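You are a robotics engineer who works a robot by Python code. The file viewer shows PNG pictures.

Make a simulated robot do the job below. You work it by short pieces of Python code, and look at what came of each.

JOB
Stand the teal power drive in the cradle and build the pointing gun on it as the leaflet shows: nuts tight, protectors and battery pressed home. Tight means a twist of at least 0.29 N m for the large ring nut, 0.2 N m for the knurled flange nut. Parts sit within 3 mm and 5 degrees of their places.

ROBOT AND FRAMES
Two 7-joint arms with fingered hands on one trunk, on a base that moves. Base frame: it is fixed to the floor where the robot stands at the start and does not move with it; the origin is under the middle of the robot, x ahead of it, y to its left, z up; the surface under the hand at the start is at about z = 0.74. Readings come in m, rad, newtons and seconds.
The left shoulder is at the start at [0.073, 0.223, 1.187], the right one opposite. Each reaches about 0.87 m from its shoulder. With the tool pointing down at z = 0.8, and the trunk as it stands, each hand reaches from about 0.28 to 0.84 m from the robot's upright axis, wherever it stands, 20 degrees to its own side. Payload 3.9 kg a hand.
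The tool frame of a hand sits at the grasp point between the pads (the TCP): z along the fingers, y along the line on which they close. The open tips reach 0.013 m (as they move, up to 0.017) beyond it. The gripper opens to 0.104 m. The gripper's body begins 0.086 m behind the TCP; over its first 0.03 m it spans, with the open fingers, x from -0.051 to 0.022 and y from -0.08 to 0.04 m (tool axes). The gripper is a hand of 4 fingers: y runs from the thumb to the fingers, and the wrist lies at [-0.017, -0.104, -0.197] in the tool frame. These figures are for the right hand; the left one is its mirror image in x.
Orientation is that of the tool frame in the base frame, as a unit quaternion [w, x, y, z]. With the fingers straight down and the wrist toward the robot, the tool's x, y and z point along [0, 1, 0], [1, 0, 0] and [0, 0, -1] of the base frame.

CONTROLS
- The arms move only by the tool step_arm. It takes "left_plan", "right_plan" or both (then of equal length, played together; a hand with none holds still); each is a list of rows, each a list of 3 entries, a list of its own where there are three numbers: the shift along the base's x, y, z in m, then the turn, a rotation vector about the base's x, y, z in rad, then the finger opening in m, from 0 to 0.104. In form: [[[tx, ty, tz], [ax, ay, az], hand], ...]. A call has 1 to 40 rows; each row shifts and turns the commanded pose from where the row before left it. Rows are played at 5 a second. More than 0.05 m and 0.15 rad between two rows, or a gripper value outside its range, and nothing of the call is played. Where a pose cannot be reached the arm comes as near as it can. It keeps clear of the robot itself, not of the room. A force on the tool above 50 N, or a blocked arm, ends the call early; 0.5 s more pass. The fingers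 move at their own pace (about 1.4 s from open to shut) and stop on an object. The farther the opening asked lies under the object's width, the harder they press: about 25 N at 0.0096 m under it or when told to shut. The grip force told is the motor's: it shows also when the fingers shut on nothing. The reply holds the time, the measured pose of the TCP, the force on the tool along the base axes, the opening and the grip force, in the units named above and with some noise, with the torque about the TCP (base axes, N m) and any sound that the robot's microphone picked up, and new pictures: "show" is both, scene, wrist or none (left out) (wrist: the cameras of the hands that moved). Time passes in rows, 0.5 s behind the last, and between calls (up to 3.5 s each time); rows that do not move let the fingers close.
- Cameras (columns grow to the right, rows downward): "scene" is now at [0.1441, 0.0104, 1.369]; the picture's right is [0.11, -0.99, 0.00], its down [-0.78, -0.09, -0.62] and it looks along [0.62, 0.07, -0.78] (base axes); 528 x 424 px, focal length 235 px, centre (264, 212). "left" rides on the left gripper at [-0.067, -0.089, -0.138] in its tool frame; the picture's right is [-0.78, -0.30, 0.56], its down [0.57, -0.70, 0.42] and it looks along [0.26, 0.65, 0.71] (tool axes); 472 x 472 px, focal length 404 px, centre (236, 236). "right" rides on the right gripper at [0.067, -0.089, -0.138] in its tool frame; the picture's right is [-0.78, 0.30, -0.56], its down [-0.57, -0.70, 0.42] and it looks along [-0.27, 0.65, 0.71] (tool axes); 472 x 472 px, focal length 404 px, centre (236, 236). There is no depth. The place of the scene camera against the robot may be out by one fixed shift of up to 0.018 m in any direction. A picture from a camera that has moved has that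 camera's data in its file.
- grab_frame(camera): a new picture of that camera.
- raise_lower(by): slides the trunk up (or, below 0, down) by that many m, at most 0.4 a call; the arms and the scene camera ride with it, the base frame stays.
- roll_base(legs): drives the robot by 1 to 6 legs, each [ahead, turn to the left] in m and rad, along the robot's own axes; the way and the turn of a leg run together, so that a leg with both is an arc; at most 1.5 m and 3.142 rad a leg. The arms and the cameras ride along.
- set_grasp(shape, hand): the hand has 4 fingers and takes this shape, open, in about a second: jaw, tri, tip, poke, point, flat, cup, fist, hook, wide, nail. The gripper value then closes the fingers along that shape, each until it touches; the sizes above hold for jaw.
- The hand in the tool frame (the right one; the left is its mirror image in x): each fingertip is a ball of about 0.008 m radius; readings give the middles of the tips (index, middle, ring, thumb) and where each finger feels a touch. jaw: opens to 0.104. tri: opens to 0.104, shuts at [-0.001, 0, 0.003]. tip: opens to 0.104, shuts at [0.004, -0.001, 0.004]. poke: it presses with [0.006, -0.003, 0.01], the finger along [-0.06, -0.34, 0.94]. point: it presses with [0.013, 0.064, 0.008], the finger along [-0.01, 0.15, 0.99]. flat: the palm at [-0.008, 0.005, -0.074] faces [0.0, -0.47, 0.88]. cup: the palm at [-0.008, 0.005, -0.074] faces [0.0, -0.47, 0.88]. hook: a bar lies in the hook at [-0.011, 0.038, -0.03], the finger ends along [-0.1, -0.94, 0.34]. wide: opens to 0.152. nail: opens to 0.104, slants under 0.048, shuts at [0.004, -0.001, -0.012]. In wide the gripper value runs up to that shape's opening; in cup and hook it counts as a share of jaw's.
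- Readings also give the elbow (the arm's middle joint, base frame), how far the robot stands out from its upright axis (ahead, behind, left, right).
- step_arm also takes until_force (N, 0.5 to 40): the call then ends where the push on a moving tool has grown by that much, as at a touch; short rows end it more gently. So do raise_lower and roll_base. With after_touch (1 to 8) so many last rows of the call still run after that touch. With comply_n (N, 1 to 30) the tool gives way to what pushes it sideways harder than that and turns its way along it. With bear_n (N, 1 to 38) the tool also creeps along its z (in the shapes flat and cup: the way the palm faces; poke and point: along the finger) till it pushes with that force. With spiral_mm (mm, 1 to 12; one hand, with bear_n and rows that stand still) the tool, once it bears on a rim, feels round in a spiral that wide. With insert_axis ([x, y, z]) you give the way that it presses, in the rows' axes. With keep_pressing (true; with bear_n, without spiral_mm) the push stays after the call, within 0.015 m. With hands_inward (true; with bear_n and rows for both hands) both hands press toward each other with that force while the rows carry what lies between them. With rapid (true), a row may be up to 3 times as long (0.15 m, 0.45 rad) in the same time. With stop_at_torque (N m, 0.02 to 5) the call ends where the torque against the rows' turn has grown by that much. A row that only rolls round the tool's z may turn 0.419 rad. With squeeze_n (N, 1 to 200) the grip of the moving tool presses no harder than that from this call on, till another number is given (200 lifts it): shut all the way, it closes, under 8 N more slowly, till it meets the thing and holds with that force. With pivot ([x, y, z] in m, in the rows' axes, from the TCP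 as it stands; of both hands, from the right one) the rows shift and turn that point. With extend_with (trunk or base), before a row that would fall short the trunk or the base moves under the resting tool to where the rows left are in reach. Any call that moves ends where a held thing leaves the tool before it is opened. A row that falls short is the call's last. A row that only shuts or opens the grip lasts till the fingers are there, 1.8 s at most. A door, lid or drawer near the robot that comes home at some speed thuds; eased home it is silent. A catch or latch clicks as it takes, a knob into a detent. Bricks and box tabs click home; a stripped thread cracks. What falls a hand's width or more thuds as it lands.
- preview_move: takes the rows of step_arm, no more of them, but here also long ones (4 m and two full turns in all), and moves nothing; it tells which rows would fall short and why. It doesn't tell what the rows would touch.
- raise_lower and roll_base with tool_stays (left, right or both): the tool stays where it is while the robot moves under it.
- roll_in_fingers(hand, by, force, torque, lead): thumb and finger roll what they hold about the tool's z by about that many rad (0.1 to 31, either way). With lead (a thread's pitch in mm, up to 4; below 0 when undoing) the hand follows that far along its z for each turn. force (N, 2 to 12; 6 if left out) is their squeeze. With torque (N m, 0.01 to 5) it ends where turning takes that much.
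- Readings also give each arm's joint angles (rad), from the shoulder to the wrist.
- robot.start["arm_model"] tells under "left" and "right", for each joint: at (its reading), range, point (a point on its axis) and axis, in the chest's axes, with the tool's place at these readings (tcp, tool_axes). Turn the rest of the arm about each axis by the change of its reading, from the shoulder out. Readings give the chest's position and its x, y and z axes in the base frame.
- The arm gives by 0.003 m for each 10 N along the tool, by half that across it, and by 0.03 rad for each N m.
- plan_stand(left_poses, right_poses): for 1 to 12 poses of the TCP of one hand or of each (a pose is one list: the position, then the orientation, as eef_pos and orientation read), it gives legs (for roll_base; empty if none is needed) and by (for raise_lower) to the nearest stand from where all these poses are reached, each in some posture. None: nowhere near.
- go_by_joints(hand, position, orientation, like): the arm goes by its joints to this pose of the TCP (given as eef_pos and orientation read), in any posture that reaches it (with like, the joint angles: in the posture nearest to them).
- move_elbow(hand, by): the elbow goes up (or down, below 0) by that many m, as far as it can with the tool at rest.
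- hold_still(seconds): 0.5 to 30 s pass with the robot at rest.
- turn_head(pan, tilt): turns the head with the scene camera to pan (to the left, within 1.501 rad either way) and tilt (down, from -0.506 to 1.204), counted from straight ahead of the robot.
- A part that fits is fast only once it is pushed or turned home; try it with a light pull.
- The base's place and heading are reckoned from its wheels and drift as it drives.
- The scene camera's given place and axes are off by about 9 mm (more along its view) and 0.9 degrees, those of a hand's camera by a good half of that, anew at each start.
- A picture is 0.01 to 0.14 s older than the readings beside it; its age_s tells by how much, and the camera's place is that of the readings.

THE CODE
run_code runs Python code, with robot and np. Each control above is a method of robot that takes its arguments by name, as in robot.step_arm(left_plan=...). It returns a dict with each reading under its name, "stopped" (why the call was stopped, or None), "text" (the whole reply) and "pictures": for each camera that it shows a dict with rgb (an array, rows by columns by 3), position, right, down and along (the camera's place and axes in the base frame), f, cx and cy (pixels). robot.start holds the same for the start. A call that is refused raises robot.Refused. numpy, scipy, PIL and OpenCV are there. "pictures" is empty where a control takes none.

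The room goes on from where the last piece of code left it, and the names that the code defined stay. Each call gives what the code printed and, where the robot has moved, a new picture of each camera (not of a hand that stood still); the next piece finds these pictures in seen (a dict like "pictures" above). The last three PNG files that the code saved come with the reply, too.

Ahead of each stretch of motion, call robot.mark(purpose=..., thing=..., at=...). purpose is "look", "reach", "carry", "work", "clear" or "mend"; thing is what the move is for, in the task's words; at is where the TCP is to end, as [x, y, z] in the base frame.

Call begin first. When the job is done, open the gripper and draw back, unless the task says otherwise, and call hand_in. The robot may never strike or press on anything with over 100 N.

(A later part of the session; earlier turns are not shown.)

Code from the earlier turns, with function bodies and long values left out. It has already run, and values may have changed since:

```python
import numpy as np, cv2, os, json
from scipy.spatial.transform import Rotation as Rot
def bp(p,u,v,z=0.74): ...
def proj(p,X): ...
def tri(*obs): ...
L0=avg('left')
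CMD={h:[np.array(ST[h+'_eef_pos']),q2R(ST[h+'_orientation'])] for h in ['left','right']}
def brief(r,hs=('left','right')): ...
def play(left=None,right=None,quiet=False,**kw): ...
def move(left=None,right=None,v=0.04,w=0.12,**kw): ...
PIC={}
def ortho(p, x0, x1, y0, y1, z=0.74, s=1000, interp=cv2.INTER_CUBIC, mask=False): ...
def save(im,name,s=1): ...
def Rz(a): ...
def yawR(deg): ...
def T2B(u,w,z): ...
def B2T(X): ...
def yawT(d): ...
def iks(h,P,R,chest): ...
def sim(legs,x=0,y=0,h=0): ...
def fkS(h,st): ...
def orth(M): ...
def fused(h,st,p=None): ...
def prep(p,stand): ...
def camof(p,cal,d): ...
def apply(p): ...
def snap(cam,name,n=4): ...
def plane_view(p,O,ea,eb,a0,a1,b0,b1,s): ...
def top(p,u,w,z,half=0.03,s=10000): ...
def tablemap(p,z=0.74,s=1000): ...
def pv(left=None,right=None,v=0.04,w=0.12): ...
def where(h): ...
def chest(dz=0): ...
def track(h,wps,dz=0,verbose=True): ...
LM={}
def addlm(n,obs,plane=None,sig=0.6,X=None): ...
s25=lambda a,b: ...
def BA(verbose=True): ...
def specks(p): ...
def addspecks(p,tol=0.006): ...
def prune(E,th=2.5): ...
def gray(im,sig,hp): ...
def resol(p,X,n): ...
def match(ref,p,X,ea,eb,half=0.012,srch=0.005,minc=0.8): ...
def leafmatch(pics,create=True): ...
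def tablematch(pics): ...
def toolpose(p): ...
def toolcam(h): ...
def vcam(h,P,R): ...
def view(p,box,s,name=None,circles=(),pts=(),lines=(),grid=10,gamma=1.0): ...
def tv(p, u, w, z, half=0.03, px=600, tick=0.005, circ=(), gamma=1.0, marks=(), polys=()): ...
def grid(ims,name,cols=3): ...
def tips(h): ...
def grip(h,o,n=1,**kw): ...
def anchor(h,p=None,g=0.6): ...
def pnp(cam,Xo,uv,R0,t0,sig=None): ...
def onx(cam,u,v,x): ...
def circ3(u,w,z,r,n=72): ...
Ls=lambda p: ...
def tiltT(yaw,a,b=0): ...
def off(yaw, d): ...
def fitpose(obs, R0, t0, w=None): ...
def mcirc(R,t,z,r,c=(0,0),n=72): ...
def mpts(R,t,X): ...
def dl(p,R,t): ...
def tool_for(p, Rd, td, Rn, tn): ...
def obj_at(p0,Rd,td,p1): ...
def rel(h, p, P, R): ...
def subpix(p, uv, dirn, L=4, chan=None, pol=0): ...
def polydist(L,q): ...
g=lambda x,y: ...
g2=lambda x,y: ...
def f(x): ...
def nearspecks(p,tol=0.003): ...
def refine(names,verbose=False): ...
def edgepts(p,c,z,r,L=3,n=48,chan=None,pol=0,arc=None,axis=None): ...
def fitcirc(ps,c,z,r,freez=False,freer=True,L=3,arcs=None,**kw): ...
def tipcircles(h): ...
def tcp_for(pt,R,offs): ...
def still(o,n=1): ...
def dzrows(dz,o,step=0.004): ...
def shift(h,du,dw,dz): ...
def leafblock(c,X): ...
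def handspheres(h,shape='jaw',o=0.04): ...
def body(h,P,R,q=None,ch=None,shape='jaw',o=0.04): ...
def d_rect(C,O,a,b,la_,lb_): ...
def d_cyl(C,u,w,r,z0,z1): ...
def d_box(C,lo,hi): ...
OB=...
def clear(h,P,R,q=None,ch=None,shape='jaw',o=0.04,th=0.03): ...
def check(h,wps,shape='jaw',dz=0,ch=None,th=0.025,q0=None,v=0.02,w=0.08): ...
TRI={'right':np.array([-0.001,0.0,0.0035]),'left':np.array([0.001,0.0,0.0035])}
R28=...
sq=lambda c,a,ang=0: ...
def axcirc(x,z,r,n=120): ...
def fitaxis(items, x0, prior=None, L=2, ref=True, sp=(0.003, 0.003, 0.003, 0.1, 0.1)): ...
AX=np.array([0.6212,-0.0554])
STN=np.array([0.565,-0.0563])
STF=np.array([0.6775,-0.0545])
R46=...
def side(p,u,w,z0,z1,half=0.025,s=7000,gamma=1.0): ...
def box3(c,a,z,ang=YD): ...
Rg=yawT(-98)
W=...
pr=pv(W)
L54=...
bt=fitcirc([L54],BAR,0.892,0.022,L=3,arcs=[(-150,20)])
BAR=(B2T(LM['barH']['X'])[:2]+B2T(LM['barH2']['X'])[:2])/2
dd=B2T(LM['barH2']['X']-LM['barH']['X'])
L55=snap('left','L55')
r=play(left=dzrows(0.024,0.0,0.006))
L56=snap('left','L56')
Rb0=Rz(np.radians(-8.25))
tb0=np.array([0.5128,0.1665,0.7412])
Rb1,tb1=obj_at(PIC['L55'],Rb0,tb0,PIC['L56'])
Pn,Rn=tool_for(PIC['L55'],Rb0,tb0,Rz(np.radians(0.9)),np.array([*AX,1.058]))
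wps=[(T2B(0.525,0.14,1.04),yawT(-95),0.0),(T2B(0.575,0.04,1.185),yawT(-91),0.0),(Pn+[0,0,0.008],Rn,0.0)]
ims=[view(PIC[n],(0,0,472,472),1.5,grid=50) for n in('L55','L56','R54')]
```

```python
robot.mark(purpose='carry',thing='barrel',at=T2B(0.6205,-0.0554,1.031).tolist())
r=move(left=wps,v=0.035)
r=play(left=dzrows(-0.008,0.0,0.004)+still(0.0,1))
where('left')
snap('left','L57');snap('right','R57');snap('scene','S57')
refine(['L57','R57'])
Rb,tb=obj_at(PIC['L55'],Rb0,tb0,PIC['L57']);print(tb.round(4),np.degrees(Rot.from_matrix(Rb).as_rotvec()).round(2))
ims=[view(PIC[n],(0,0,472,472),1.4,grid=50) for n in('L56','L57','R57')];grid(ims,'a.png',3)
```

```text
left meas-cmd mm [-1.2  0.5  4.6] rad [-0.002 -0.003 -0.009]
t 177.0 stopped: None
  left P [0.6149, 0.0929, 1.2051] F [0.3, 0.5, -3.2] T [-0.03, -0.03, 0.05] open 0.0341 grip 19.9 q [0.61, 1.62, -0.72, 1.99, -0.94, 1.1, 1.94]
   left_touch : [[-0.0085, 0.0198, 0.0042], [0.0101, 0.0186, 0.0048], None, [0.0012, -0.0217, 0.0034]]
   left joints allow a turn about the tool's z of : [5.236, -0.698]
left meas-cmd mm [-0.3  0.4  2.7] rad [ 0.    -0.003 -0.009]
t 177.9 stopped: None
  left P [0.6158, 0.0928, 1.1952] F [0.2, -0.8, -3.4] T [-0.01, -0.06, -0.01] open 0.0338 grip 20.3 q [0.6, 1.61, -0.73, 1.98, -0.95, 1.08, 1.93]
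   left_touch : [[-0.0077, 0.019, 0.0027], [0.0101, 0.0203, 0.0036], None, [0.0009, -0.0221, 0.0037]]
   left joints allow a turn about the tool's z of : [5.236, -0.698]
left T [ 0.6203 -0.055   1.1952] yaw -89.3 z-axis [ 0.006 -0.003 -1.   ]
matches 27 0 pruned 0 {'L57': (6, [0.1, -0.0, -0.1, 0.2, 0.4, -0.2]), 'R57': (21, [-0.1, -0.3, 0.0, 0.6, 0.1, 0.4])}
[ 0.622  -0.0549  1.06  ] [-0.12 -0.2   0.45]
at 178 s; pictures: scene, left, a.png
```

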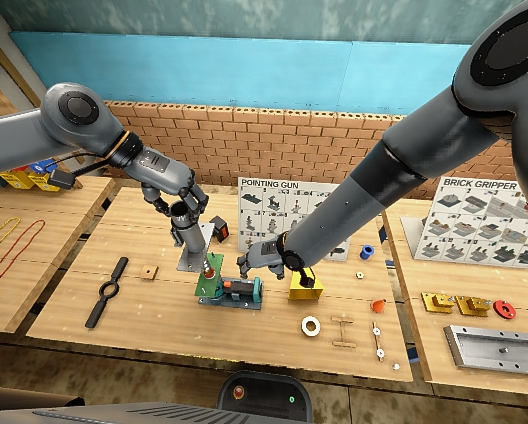

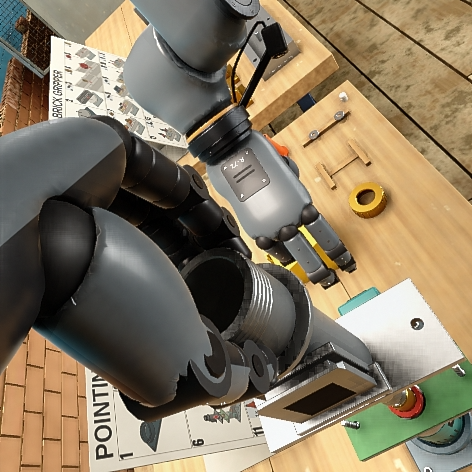

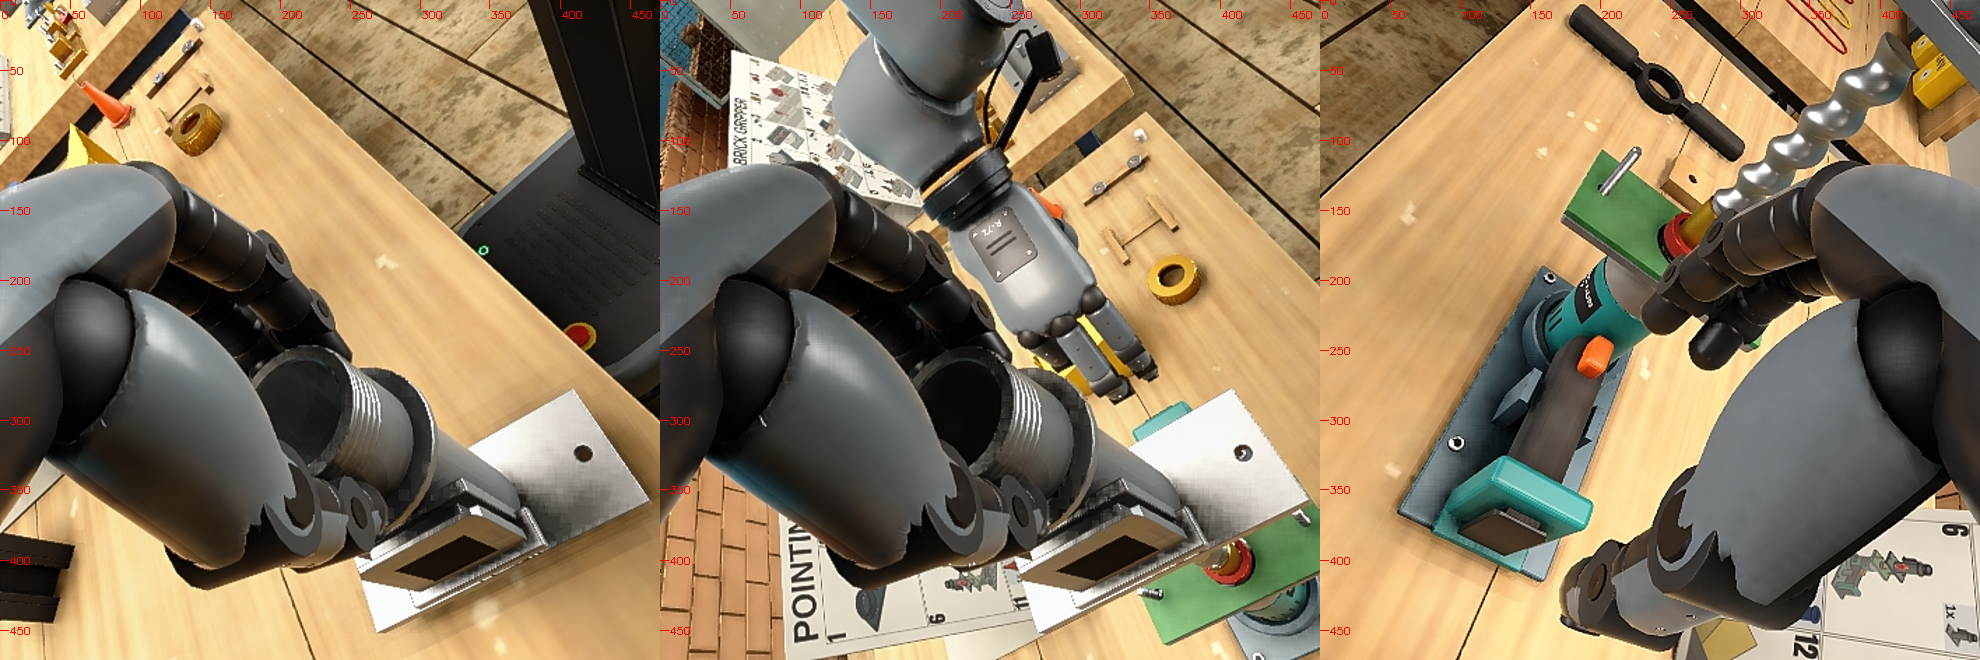

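```python
def barrel_lines(p,Rb,tb):
    L=[mcirc(Rb,tb,0,0.017),mcirc(Rb,tb,0,0.00375,c=(0.056,0)),mcirc(Rb,tb,0,0.00375,c=(-0.056,0)),mcirc(Rb,tb,0.0083,0.00375,c=(-0.056,0)),mcirc(Rb,tb,0.1508,0.022),mcirc(Rb,tb,0.1508,0.017)]
    return [proj(p,x) for x in L]
ims=[view(PIC['R57'],(320,0,472,152),5,lines=barrel_lines(PIC['R57'],Rb,tb)[:3]+[proj(PIC['R57'],circ3(*AX,1.045,0.006))],gamma=0.7),
view(PIC['L57'],(160,220,472,472),3,lines=barrel_lines(PIC['L57'],Rb,tb)[3:],grid=20)]
grid(ims,'a.png',2)
```

```text
at 178 s; pictures: a.png
```

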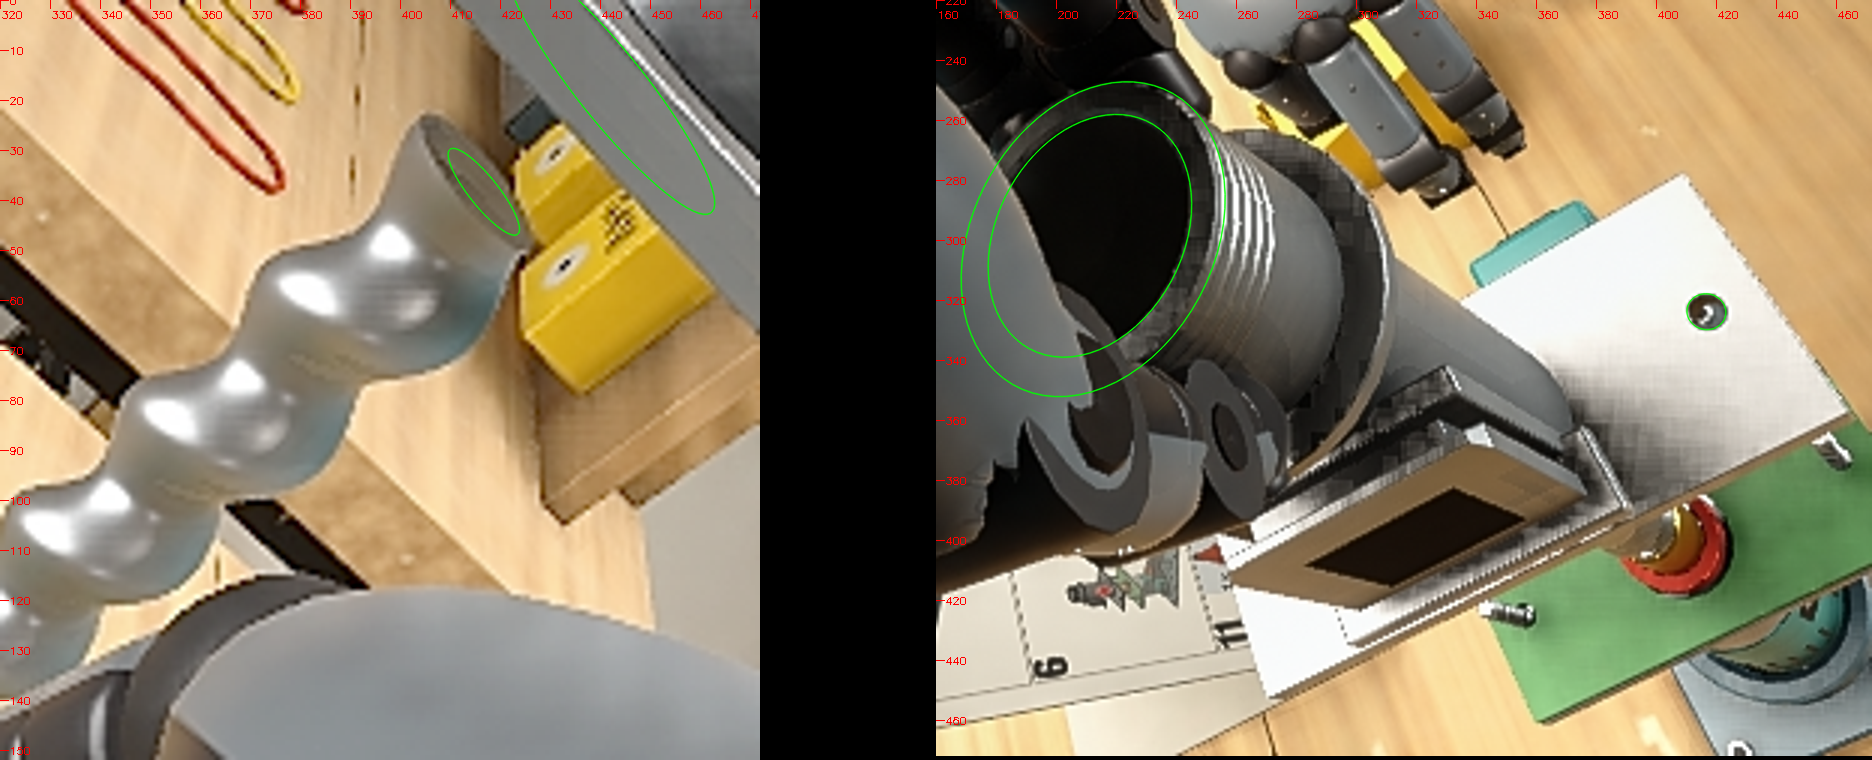

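```python
Pn,Rn=tool_for(PIC['L55'],Rb0,tb0,Rz(np.radians(0.9)),np.array([*AX,0.9355]))
print(B2T(Pn),B2T(CMD['left'][0]))
r=move(left=[(Pn,Rn,0.0)],v=0.005,until_force=4)
where('left')
snap('left','L58');snap('right','R58')
refine(['L58','R58'])
Rb,tb=obj_at(PIC['L55'],Rb0,tb0,PIC['L58']);print(tb.round(4),np.degrees(Rot.from_matrix(Rb).as_rotvec()).round(2))
def stud_lines(p): return [proj(p,circ3(*s,0.9315,0.003)) for s in(STN,STF)]
ims=[view(PIC['R58'],(150,60,330,240),5,lines=barrel_lines(PIC['R58'],Rb,tb)[1:4]+stud_lines(PIC['R58']),gamma=0.8),
view(PIC['L58'],(160,220,472,472),3,lines=barrel_lines(PIC['L58'],Rb,tb)[3:]+stud_lines(PIC['L58']),grid=20)]
grid(ims,'a.png',2)
```

```text
[ 0.62049222 -0.0554505   1.07004416] [ 0.62049222 -0.0554505   1.19254416]
left meas-cmd mm [-0.7  0.8  1.7] rad [ 0.    -0.003 -0.009]
t 183.6 stopped: None
  left P [0.6154, 0.0932, 1.0717] F [1.0, 1.2, -3.3] T [-0.02, 0.0, 0.01] open 0.0335 grip 20.1 q [0.48, 1.43, -0.88, 1.87, -1.12, 0.93, 1.81]
   left_touch : [[-0.0077, 0.019, 0.0046], [0.0093, 0.0207, 0.0043], None, [0.0019, -0.0222, 0.0031]]
   left joints allow a turn about the tool's z of : [5.236, -0.698]
left T [ 0.62   -0.0545  1.0717] yaw -89.3 z-axis [ 0.006 -0.003 -1.   ]
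matches 24 0 pruned 0 {'L58': (9, [-0.0, -0.1, -0.0, 0.3, -0.1, -0.0]), 'R58': (15, [-0.1, -0.3, -0.0, 0.6, 0.1, 0.4])}
[ 0.6218 -0.0555  0.9367] [-0.14 -0.22  0.47]
at 184 s; pictures: scene, left, a.png
```

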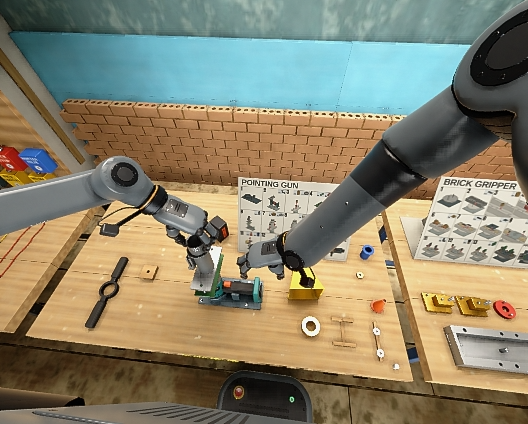

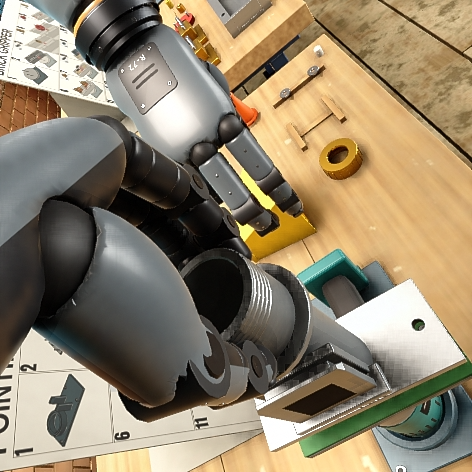

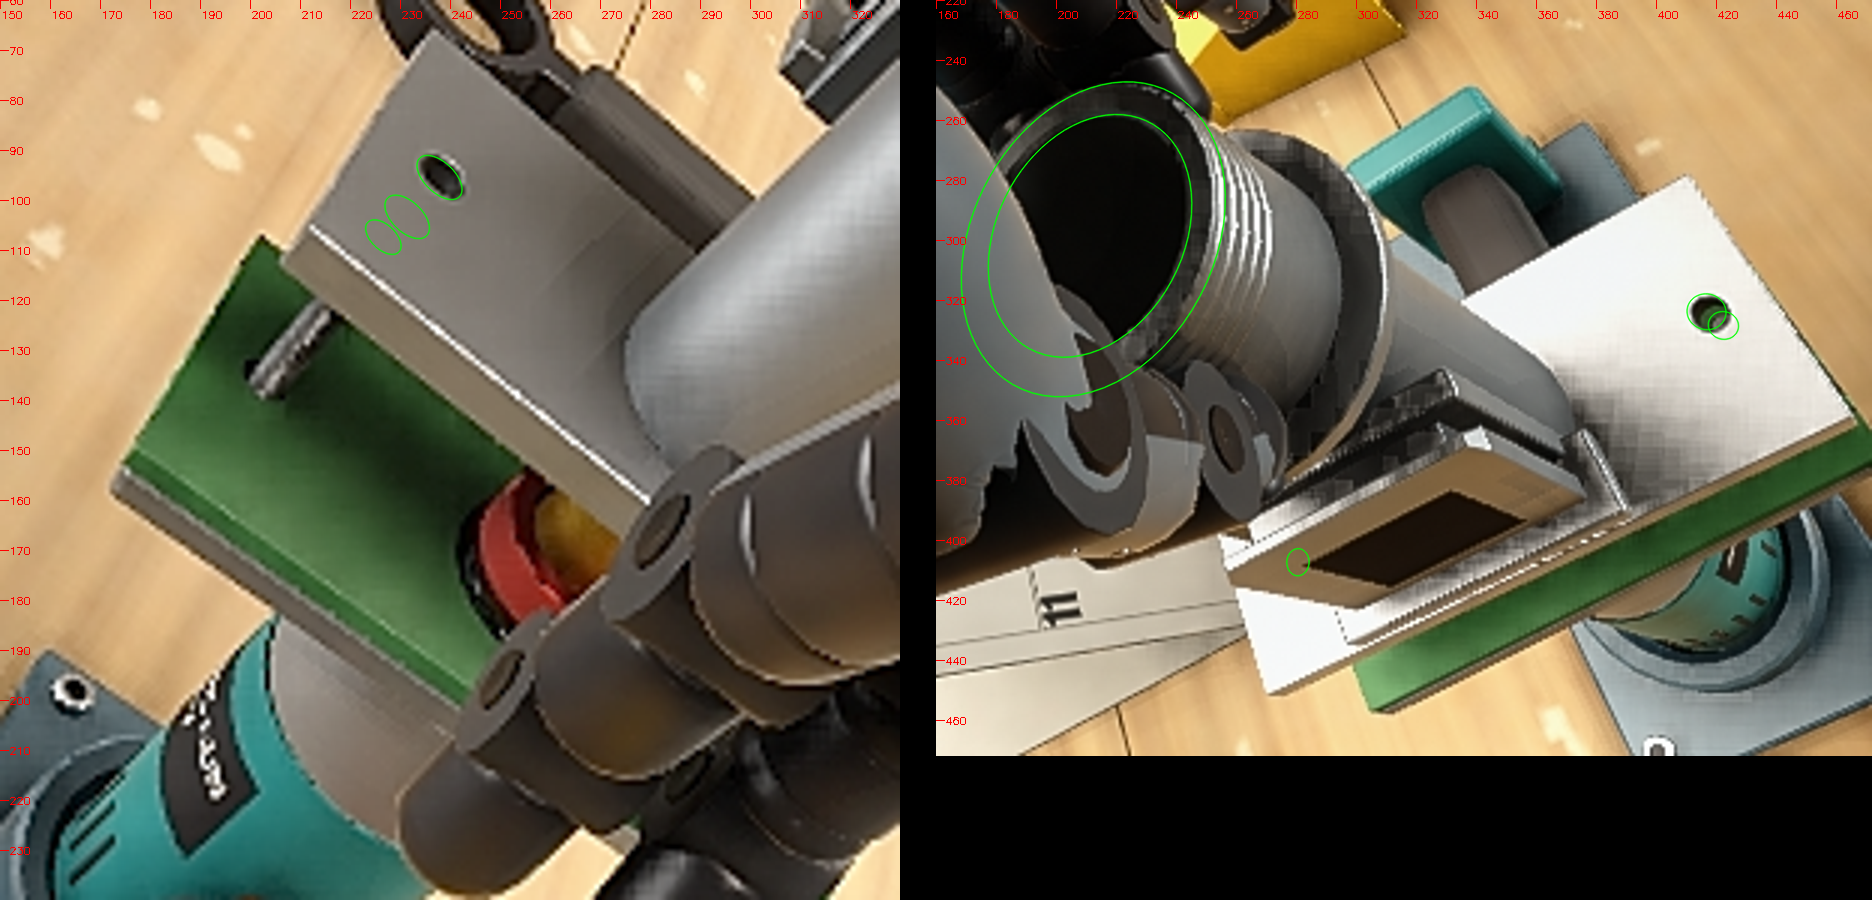

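```python
L,R_=PIC['L58'],PIC['R58']
x=fitcirc([L,R_],(0.5658,-0.056),0.945,0.00375,freez=True,L=2)
for a,b in(((410.3,278.5),(212,105.3)),((465.6,358.6),(237,65.7))):
    X,e=tri((L,*a),(R_,*b));print(B2T(X).round(4),e)
ims=[tv(L,0.621,-0.055,x[2],0.085,900,circ=[(*STN,0.003),(*STF,0.003),(x[0],x[1],x[3])],polys=[[(Rz(np.radians(0.9))@[a,b,0])[:2]+AX for a,b in((-0.068,-0.0275),(-0.068,0.0275),(0.068,0.0275),(0.068,-0.0275))]]),
tv(R_,0.621,-0.055,x[2],0.085,900,circ=[(*STN,0.003),(*STF,0.003),(x[0],x[1],x[3])],polys=[[(Rz(np.radians(0.9))@[a,b,0])[:2]+AX for a,b in((-0.068,-0.0275),(-0.068,0.0275),(0.068,0.0275),(0.068,-0.0275))]])]
grid(ims,'a.png',2)
# heading from the long +w edge (left camera)
def edgeline(p,A,B,z,n=20,L=2.5):
    a,b=proj(p,T2B(*A,z)),proj(p,T2B(*B,z));d=b-a;nn=np.array([-d[1],d[0]]);out=[]
    for t in np.linspace(0,1,n):
        q,g=subpix(p,proj(p,T2B(*(np.array(A)*(1-t)+np.array(B)*t),z)),nn,L);out.append(B2T(bp(p,*q,z=z))[:2])
    return np.array(out)
for uv in((465.6,358.6),(270.5,450.5),(410.3,278.5)): print(B2T(bp(L,*uv,z=x[2])).round(4))
```

```text
circle u,w,z,r [ 0.5654 -0.0551  0.9445  0.0038] n 96 med 0.23
[ 0.5537 -0.0835  0.9449] [array([-0.4,  0.2]), array([-0.4, -0.3])]
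[ 0.5544 -0.0263  0.9445] [array([-0.9,  0.4]), array([-0.5, -0.5])]
[ 0.5539 -0.0263  0.9445]
[ 0.6889 -0.029   0.9445]
[ 0.5534 -0.0837  0.9445]
at 184 s; pictures: a.png
```

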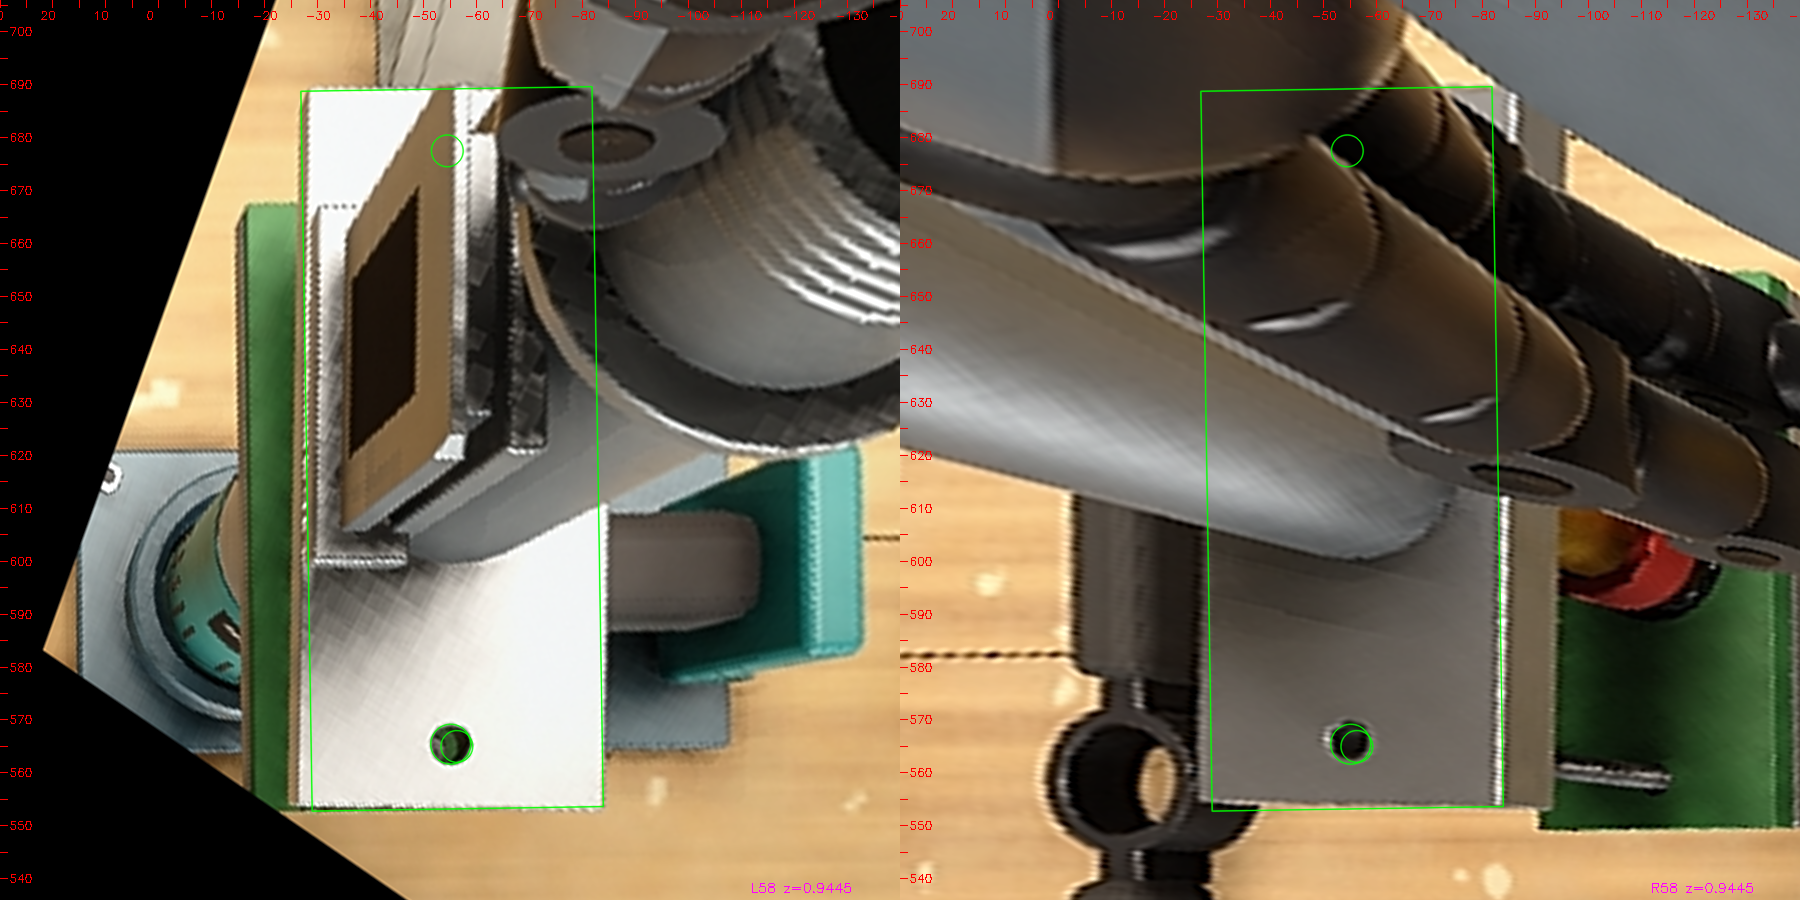

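```python
def fitline(P):
    c=P.mean(0);u,s,vt=np.linalg.svd(P-c);d=vt[0]*np.sign(vt[0][np.abs(vt[0]).argmax()]);return c.round(4),round(np.degrees(np.arctan2(d[1],d[0])),2),round(s[1]/np.sqrt(len(P))*1000,2)
print('barrel +w top edge L',fitline(edgeline(L,(0.557,-0.0264),(0.686,-0.0284),0.9445,40,1.5)))
print('barrel +w bottom edge L',fitline(edgeline(L,(0.56,-0.0264),(0.686,-0.0284),0.9362,40,1.5)))
print('barrel -w top edge L',fitline(edgeline(L,(0.557,-0.0838),(0.608,-0.0846),0.9445,20,2)))
print('barrel near edge L',fitline(edgeline(L,(0.554,-0.03),(0.5535,-0.081),0.9445,20,2)))
print('barrel near edge R',fitline(edgeline(R_,(0.554,-0.03),(0.5535,-0.081),0.9445,20,2)))
print('barrel -w edge R',fitline(edgeline(R_,(0.557,-0.0838),(0.608,-0.0846),0.9445,20,2)))
print('barrel +w edge R',fitline(edgeline(R_,(0.557,-0.0264),(0.608,-0.0272),0.9445,20,2)))
print('gasket +w edge L',fitline(edgeline(L,(0.575,-0.0275),(0.686,-0.0257),0.892,40,2)))
print('gasket -w edge R',fitline(edgeline(R_,(0.557,-0.085),(0.615,-0.084),0.8955,20,2)))
print('gasket near edge R',fitline(edgeline(R_,(0.553,-0.03),(0.5538,-0.081),0.8955,20,2)))
def stud_sil(p,s,z0=0.8955,z1=0.9315,r=0.003):
    c=B2T(p['position'])[:2];d=np.array(s)-c;d/=np.linalg.norm(d);n=np.array([-d[1],d[0]])
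    return [proj(p,np.array([T2B(*(np.array(s)+k*r*n),z0),T2B(*(np.array(s)+k*r*n),z1)])) for k in(-1,1)]+[proj(p,circ3(*s,z0,r))]
view(R_,(165,95,245,175),10,'a.png',lines=stud_sil(R_,STN),gamma=0.8);
```

```text
barrel +w top edge L (array([ 0.6215, -0.0274]), np.float64(-0.77), np.float64(0.13))
barrel +w bottom edge L (array([ 0.623 , -0.0274]), np.float64(-0.95), np.float64(0.06))
barrel -w top edge L (array([ 0.5825, -0.0843]), np.float64(-1.13), np.float64(0.09))
barrel near edge L (array([ 0.5536, -0.0555]), np.float64(89.57), np.float64(0.12))
barrel near edge R (array([ 0.5539, -0.0555]), np.float64(89.12), np.float64(0.22))
barrel -w edge R (array([ 0.5825, -0.0845]), np.float64(-1.32), np.float64(0.05))
barrel +w edge R (array([ 0.5825, -0.0268]), np.float64(-1.84), np.float64(0.54))
gasket +w edge L (array([ 0.6305, -0.0268]), np.float64(1.01), np.float64(0.35))
gasket -w edge R (array([ 0.5861, -0.0839]), np.float64(0.49), np.float64(0.08))
gasket near edge R (array([ 0.553 , -0.0556]), np.float64(90.67), np.float64(0.11))
at 184 s; pictures: a.png
```

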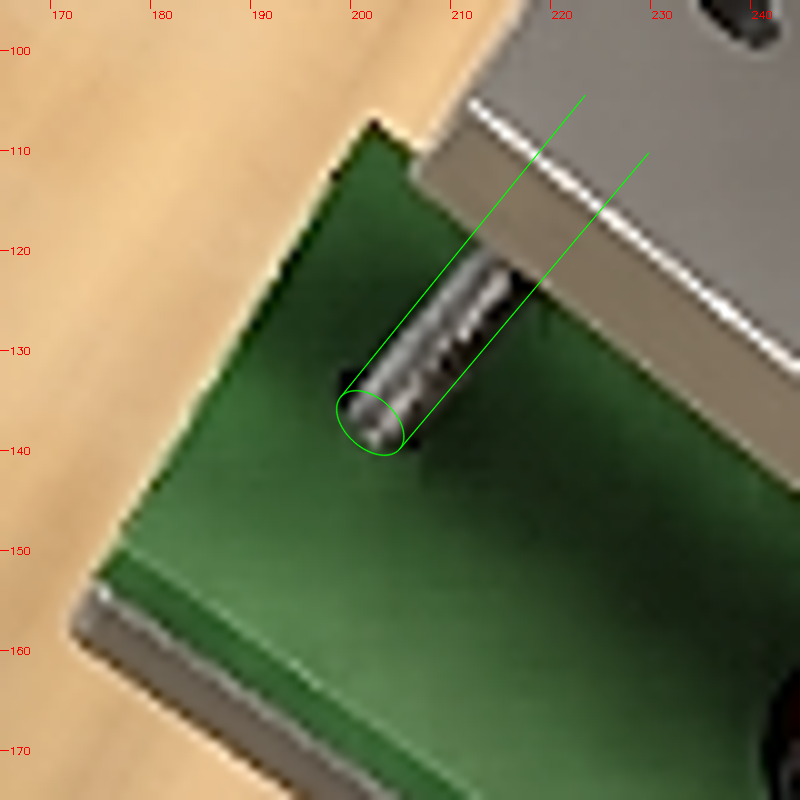

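```python
Rb=Rz(np.radians(-0.95));tb=np.array([0.6215,-0.0562,0.9362])
P,R=tool_for(L,Rb,tb,Rz(np.radians(0.85)),np.array([0.6212,-0.0553,0.9335]))
P1,R1=rel('left',L,P,R)
r=move(left=[(P1,R1,0.0)],v=0.002,w=0.02)
r=play(left=dzrows(-0.012,0.0,0.002),until_force=3)
where('left')
snap('left','L59');snap('right','R59');refine(['L59','R59'])
L,R_=PIC['L59'],PIC['R59']
Rb2,tb2=obj_at(PIC['L58'],Rb,tb,L);print(tb2.round(4),np.degrees(Rot.from_matrix(Rb2).as_rotvec()).round(2))
ims=[view(R_,(150,60,330,240),5,lines=barrel_lines(R_,Rb2,tb2)[3:4]+stud_lines(R_),gamma=0.8),
view(L,(250,250,472,472),4,lines=barrel_lines(L,Rb2,tb2)[3:4]+stud_lines(L),grid=20)]
grid(ims,'a.png',2)
```

```text
left meas-cmd mm [ 0.3 -0.3  1.2] rad [ 0.002  0.001 -0.006]
t 184.4 stopped: None
  left P [0.6158, 0.0929, 1.0685] F [-0.3, -0.3, -3.8] T [-0.01, 0.04, -0.02] open 0.0335 grip 20.1 q [0.48, 1.44, -0.88, 1.88, -1.13, 0.91, 1.84]
   left_touch : [[-0.0085, 0.0187, 0.0036], [0.0106, 0.0203, 0.0045], None, [0.0018, -0.0219, 0.0028]]
   left joints allow a turn about the tool's z of : [5.236, -0.698]
left meas-cmd mm [-0.4  0.2  1.5] rad [ 0.002  0.001 -0.006]
t 186.0 stopped: None
  left P [0.6151, 0.0934, 1.0568] F [0.5, 0.2, -3.0] T [-0.05, -0.01, -0.02] open 0.0335 grip 20.1 q [0.47, 1.42, -0.89, 1.86, -1.14, 0.89, 1.83]
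   left_touch : [[-0.0067, 0.0189, 0.0043], [0.01, 0.02, 0.0039], None, [0.0023, -0.022, 0.0037]]
   left joints allow a turn about the tool's z of : [5.236, -0.698]
left T [ 0.6198 -0.0542  1.0568] yaw -87.3 z-axis [ 0.002 -0.    -1.   ]
matches 26 0 pruned 0 {'L59': (8, [0.0, 0.1, -0.0, -0.4, 0.1, 0.1]), 'R59': (18, [-0.1, -0.3, -0.0, 0.5, 0.0, 0.4])}
[ 0.6208 -0.054   0.9202] [0.3  0.19 1.02]
at 186 s; pictures: scene, left, a.png
```

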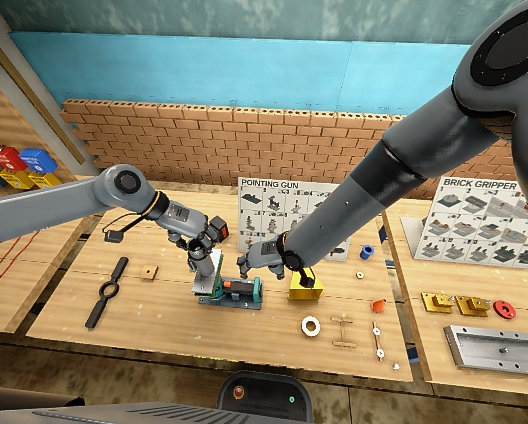

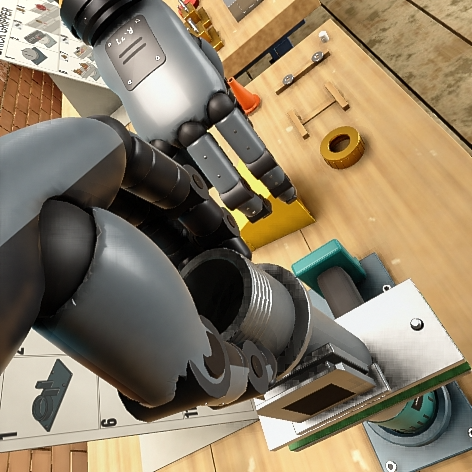

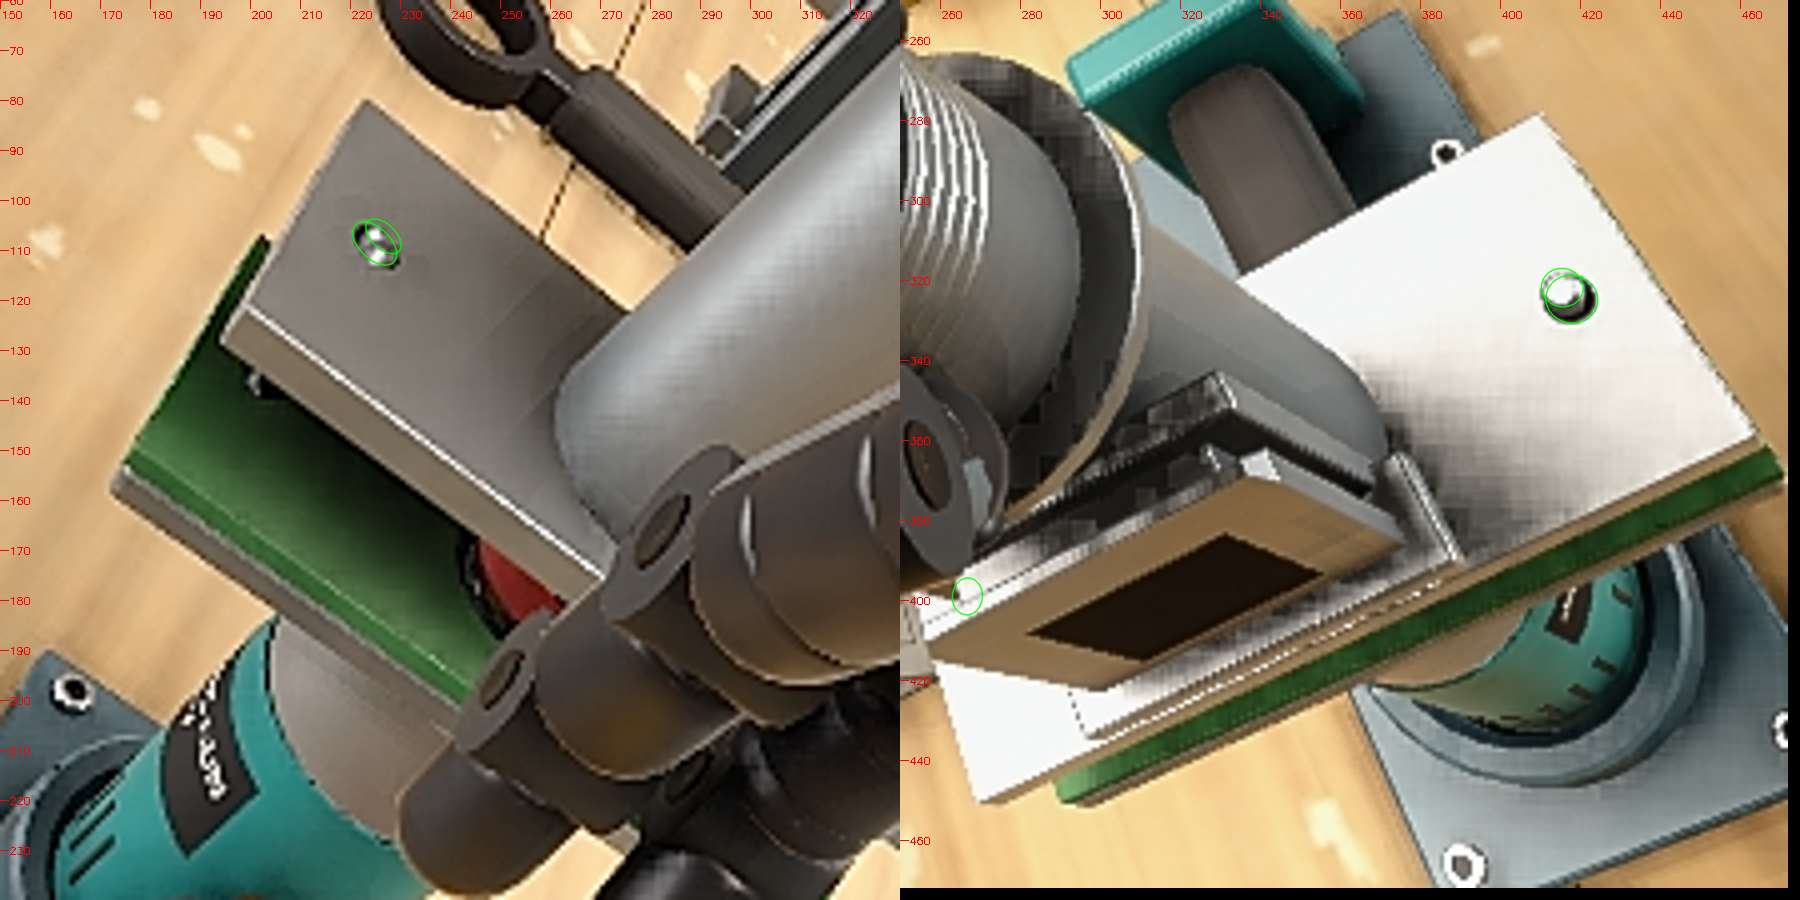

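```python
r=play(left=[[[0.00003,-0.00003,-0.003],[0,0,0],0.0]]*7+dzrows(-0.010,0.0,0.00125),until_force=7)
where('left')
snap('left','L60');snap('right','R60');refine(['L60','R60'])
L,R_=PIC['L60'],PIC['R60']
x=fitcirc([L,R_],STN,0.904,0.00375,freez=True,L=2)
Rb2,tb2=obj_at(PIC['L58'],Rb,tb,L);print(tb2.round(4),np.degrees(Rot.from_matrix(Rb2).as_rotvec()).round(2))
ims=[view(R_,(150,60,330,240),5,gamma=0.8),
view(L,(250,250,472,472),4,grid=20)]
grid(ims,'a.png',2)
```

```text
left meas-cmd mm [-0.3 -0.2  9.1] rad [ 0.002  0.001 -0.006]
t 189.3 stopped: stopped in row 14 (left hand): the force on the tool changed by as much as was asked; the commanded pose now lies on the row's line, as far along as the tool got
  left P [0.6155, 0.0928, 1.0334] F [-0.2, -0.8, -1.0] T [-0.04, 0.0, -0.04] open 0.0328 grip 20.4 q [0.45, 1.37, -0.92, 1.82, -1.16, 0.87, 1.8]
   left_touch : [[-0.0079, 0.0196, 0.0037], [0.0096, 0.0193, 0.0048], None, [0.0014, -0.0217, 0.0028]]
   left joints allow a turn about the tool's z of : [5.585, -0.524]
   stopped in row 14 (left hand) : the force on the tool changed by as much as was asked; the commanded pose now lies on the row's line, as far along as the tool got
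left T [ 0.62   -0.0549  1.0334] yaw -87.3 z-axis [ 0.002 -0.    -1.   ]
matches 26 0 pruned 0 {'L60': (8, [-0.1, -0.1, 0.0, 0.1, -0.3, -0.1]), 'R60': (18, [0.0, -0.1, -0.0, 0.6, 0.6, 0.2])}
circle u,w,z,r [ 0.5659 -0.0563  0.9047  0.0034] n 96 med 0.38
[ 0.6207 -0.0549  0.8972] [0.27 0.24 0.98]
at 189 s; pictures: scene, left, a.png
```

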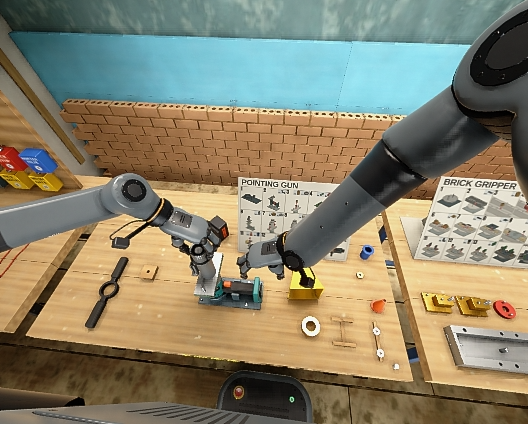

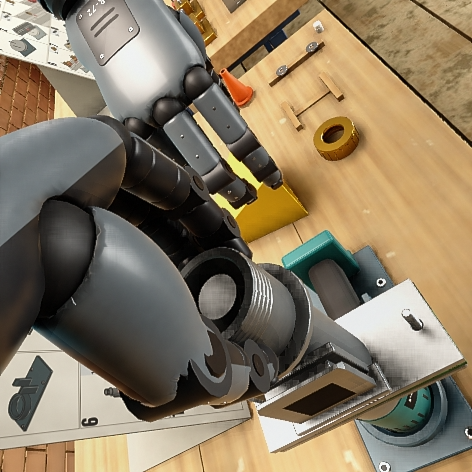

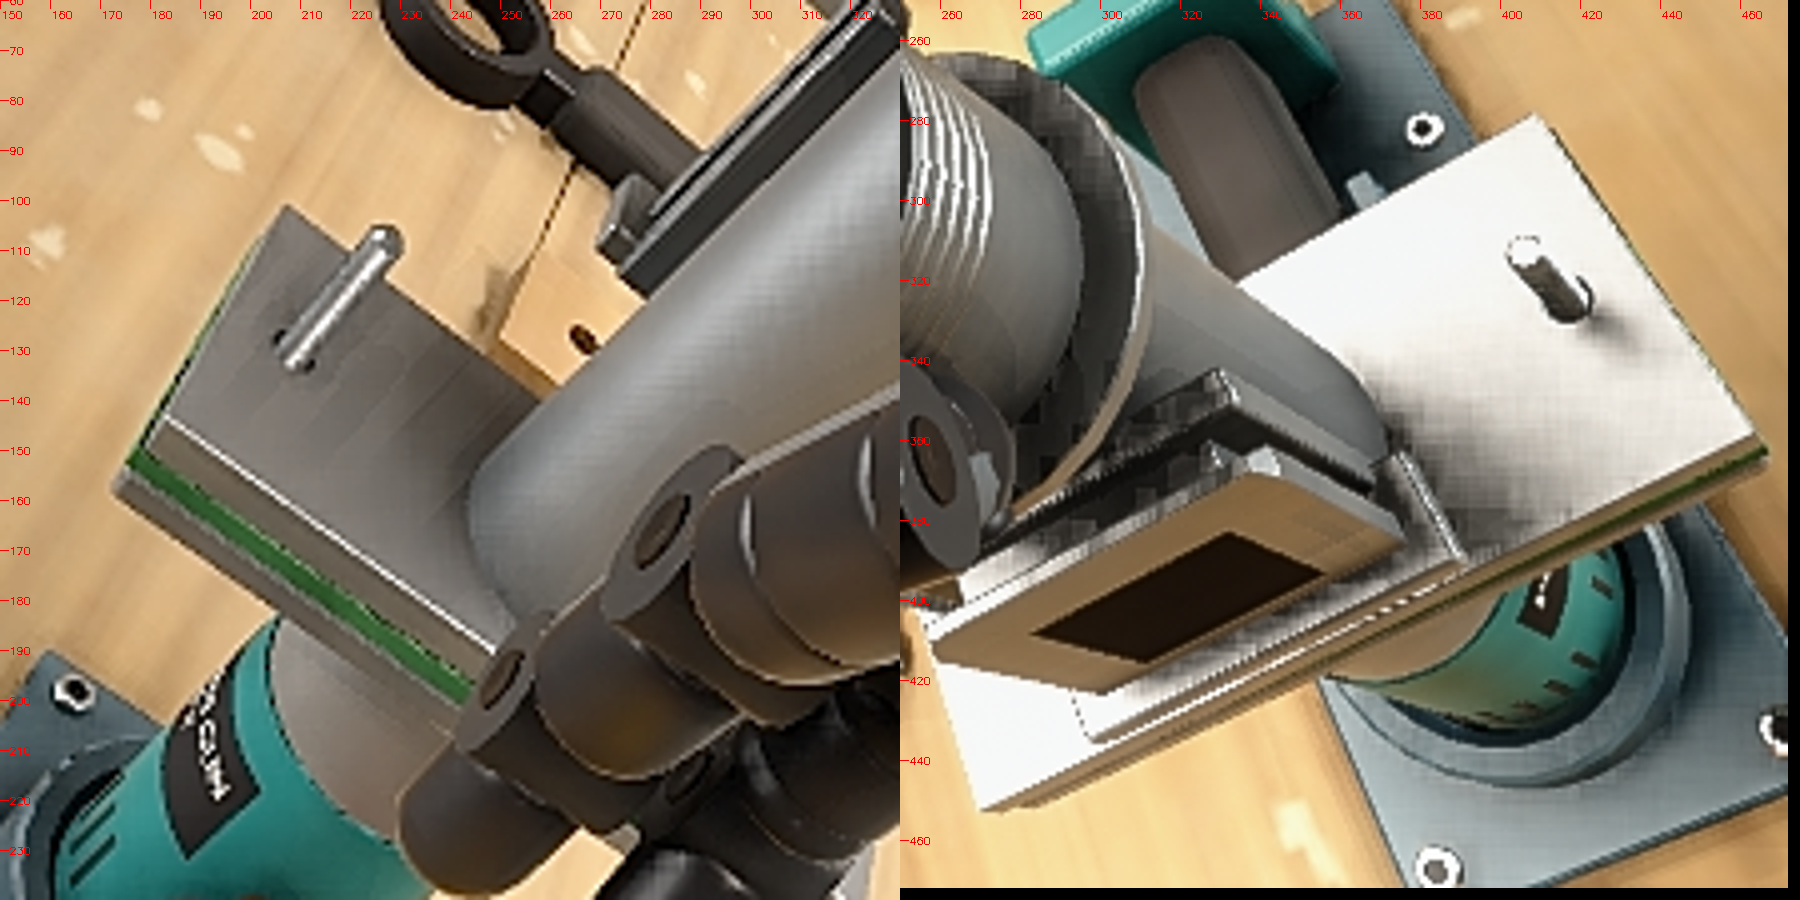

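```python
snap('scene','S60',8)
ims=[]
for n in('R2','R1','L57','L60','S60','S0'):
    p=PIC[n];uv=proj(p,T2B(0.53,-0.58,0.745));d=np.linalg.norm(p['position']-T2B(0.53,-0.58,0.745));hw=0.13*p['f']/d
    print(n,uv.round(),round(d,2))
    ims.append(view(p,(uv[0]-hw,uv[1]-hw,uv[0]+hw,uv[1]+hw),600/(2*hw),grid=20))
grid(ims,'a.png',3)
import os;print(sorted(os.listdir('.'),key=os.path.getmtime)[-60:])
```

```text
R2 [127. 237.] 0.49
R1 [614. 573.] 0.54
L57 [323. 135.] 0.85
L60 [293.  71.] 0.75
S60 [374. 337.] 0.91
S0 [416. 220.] 0.91
['now.json', 'printed.txt', 'c.png', 'b.png', '.new', '.shown', '.mark', 'pics', '.link', 'a.png']
at 189 s; pictures: a.png
```

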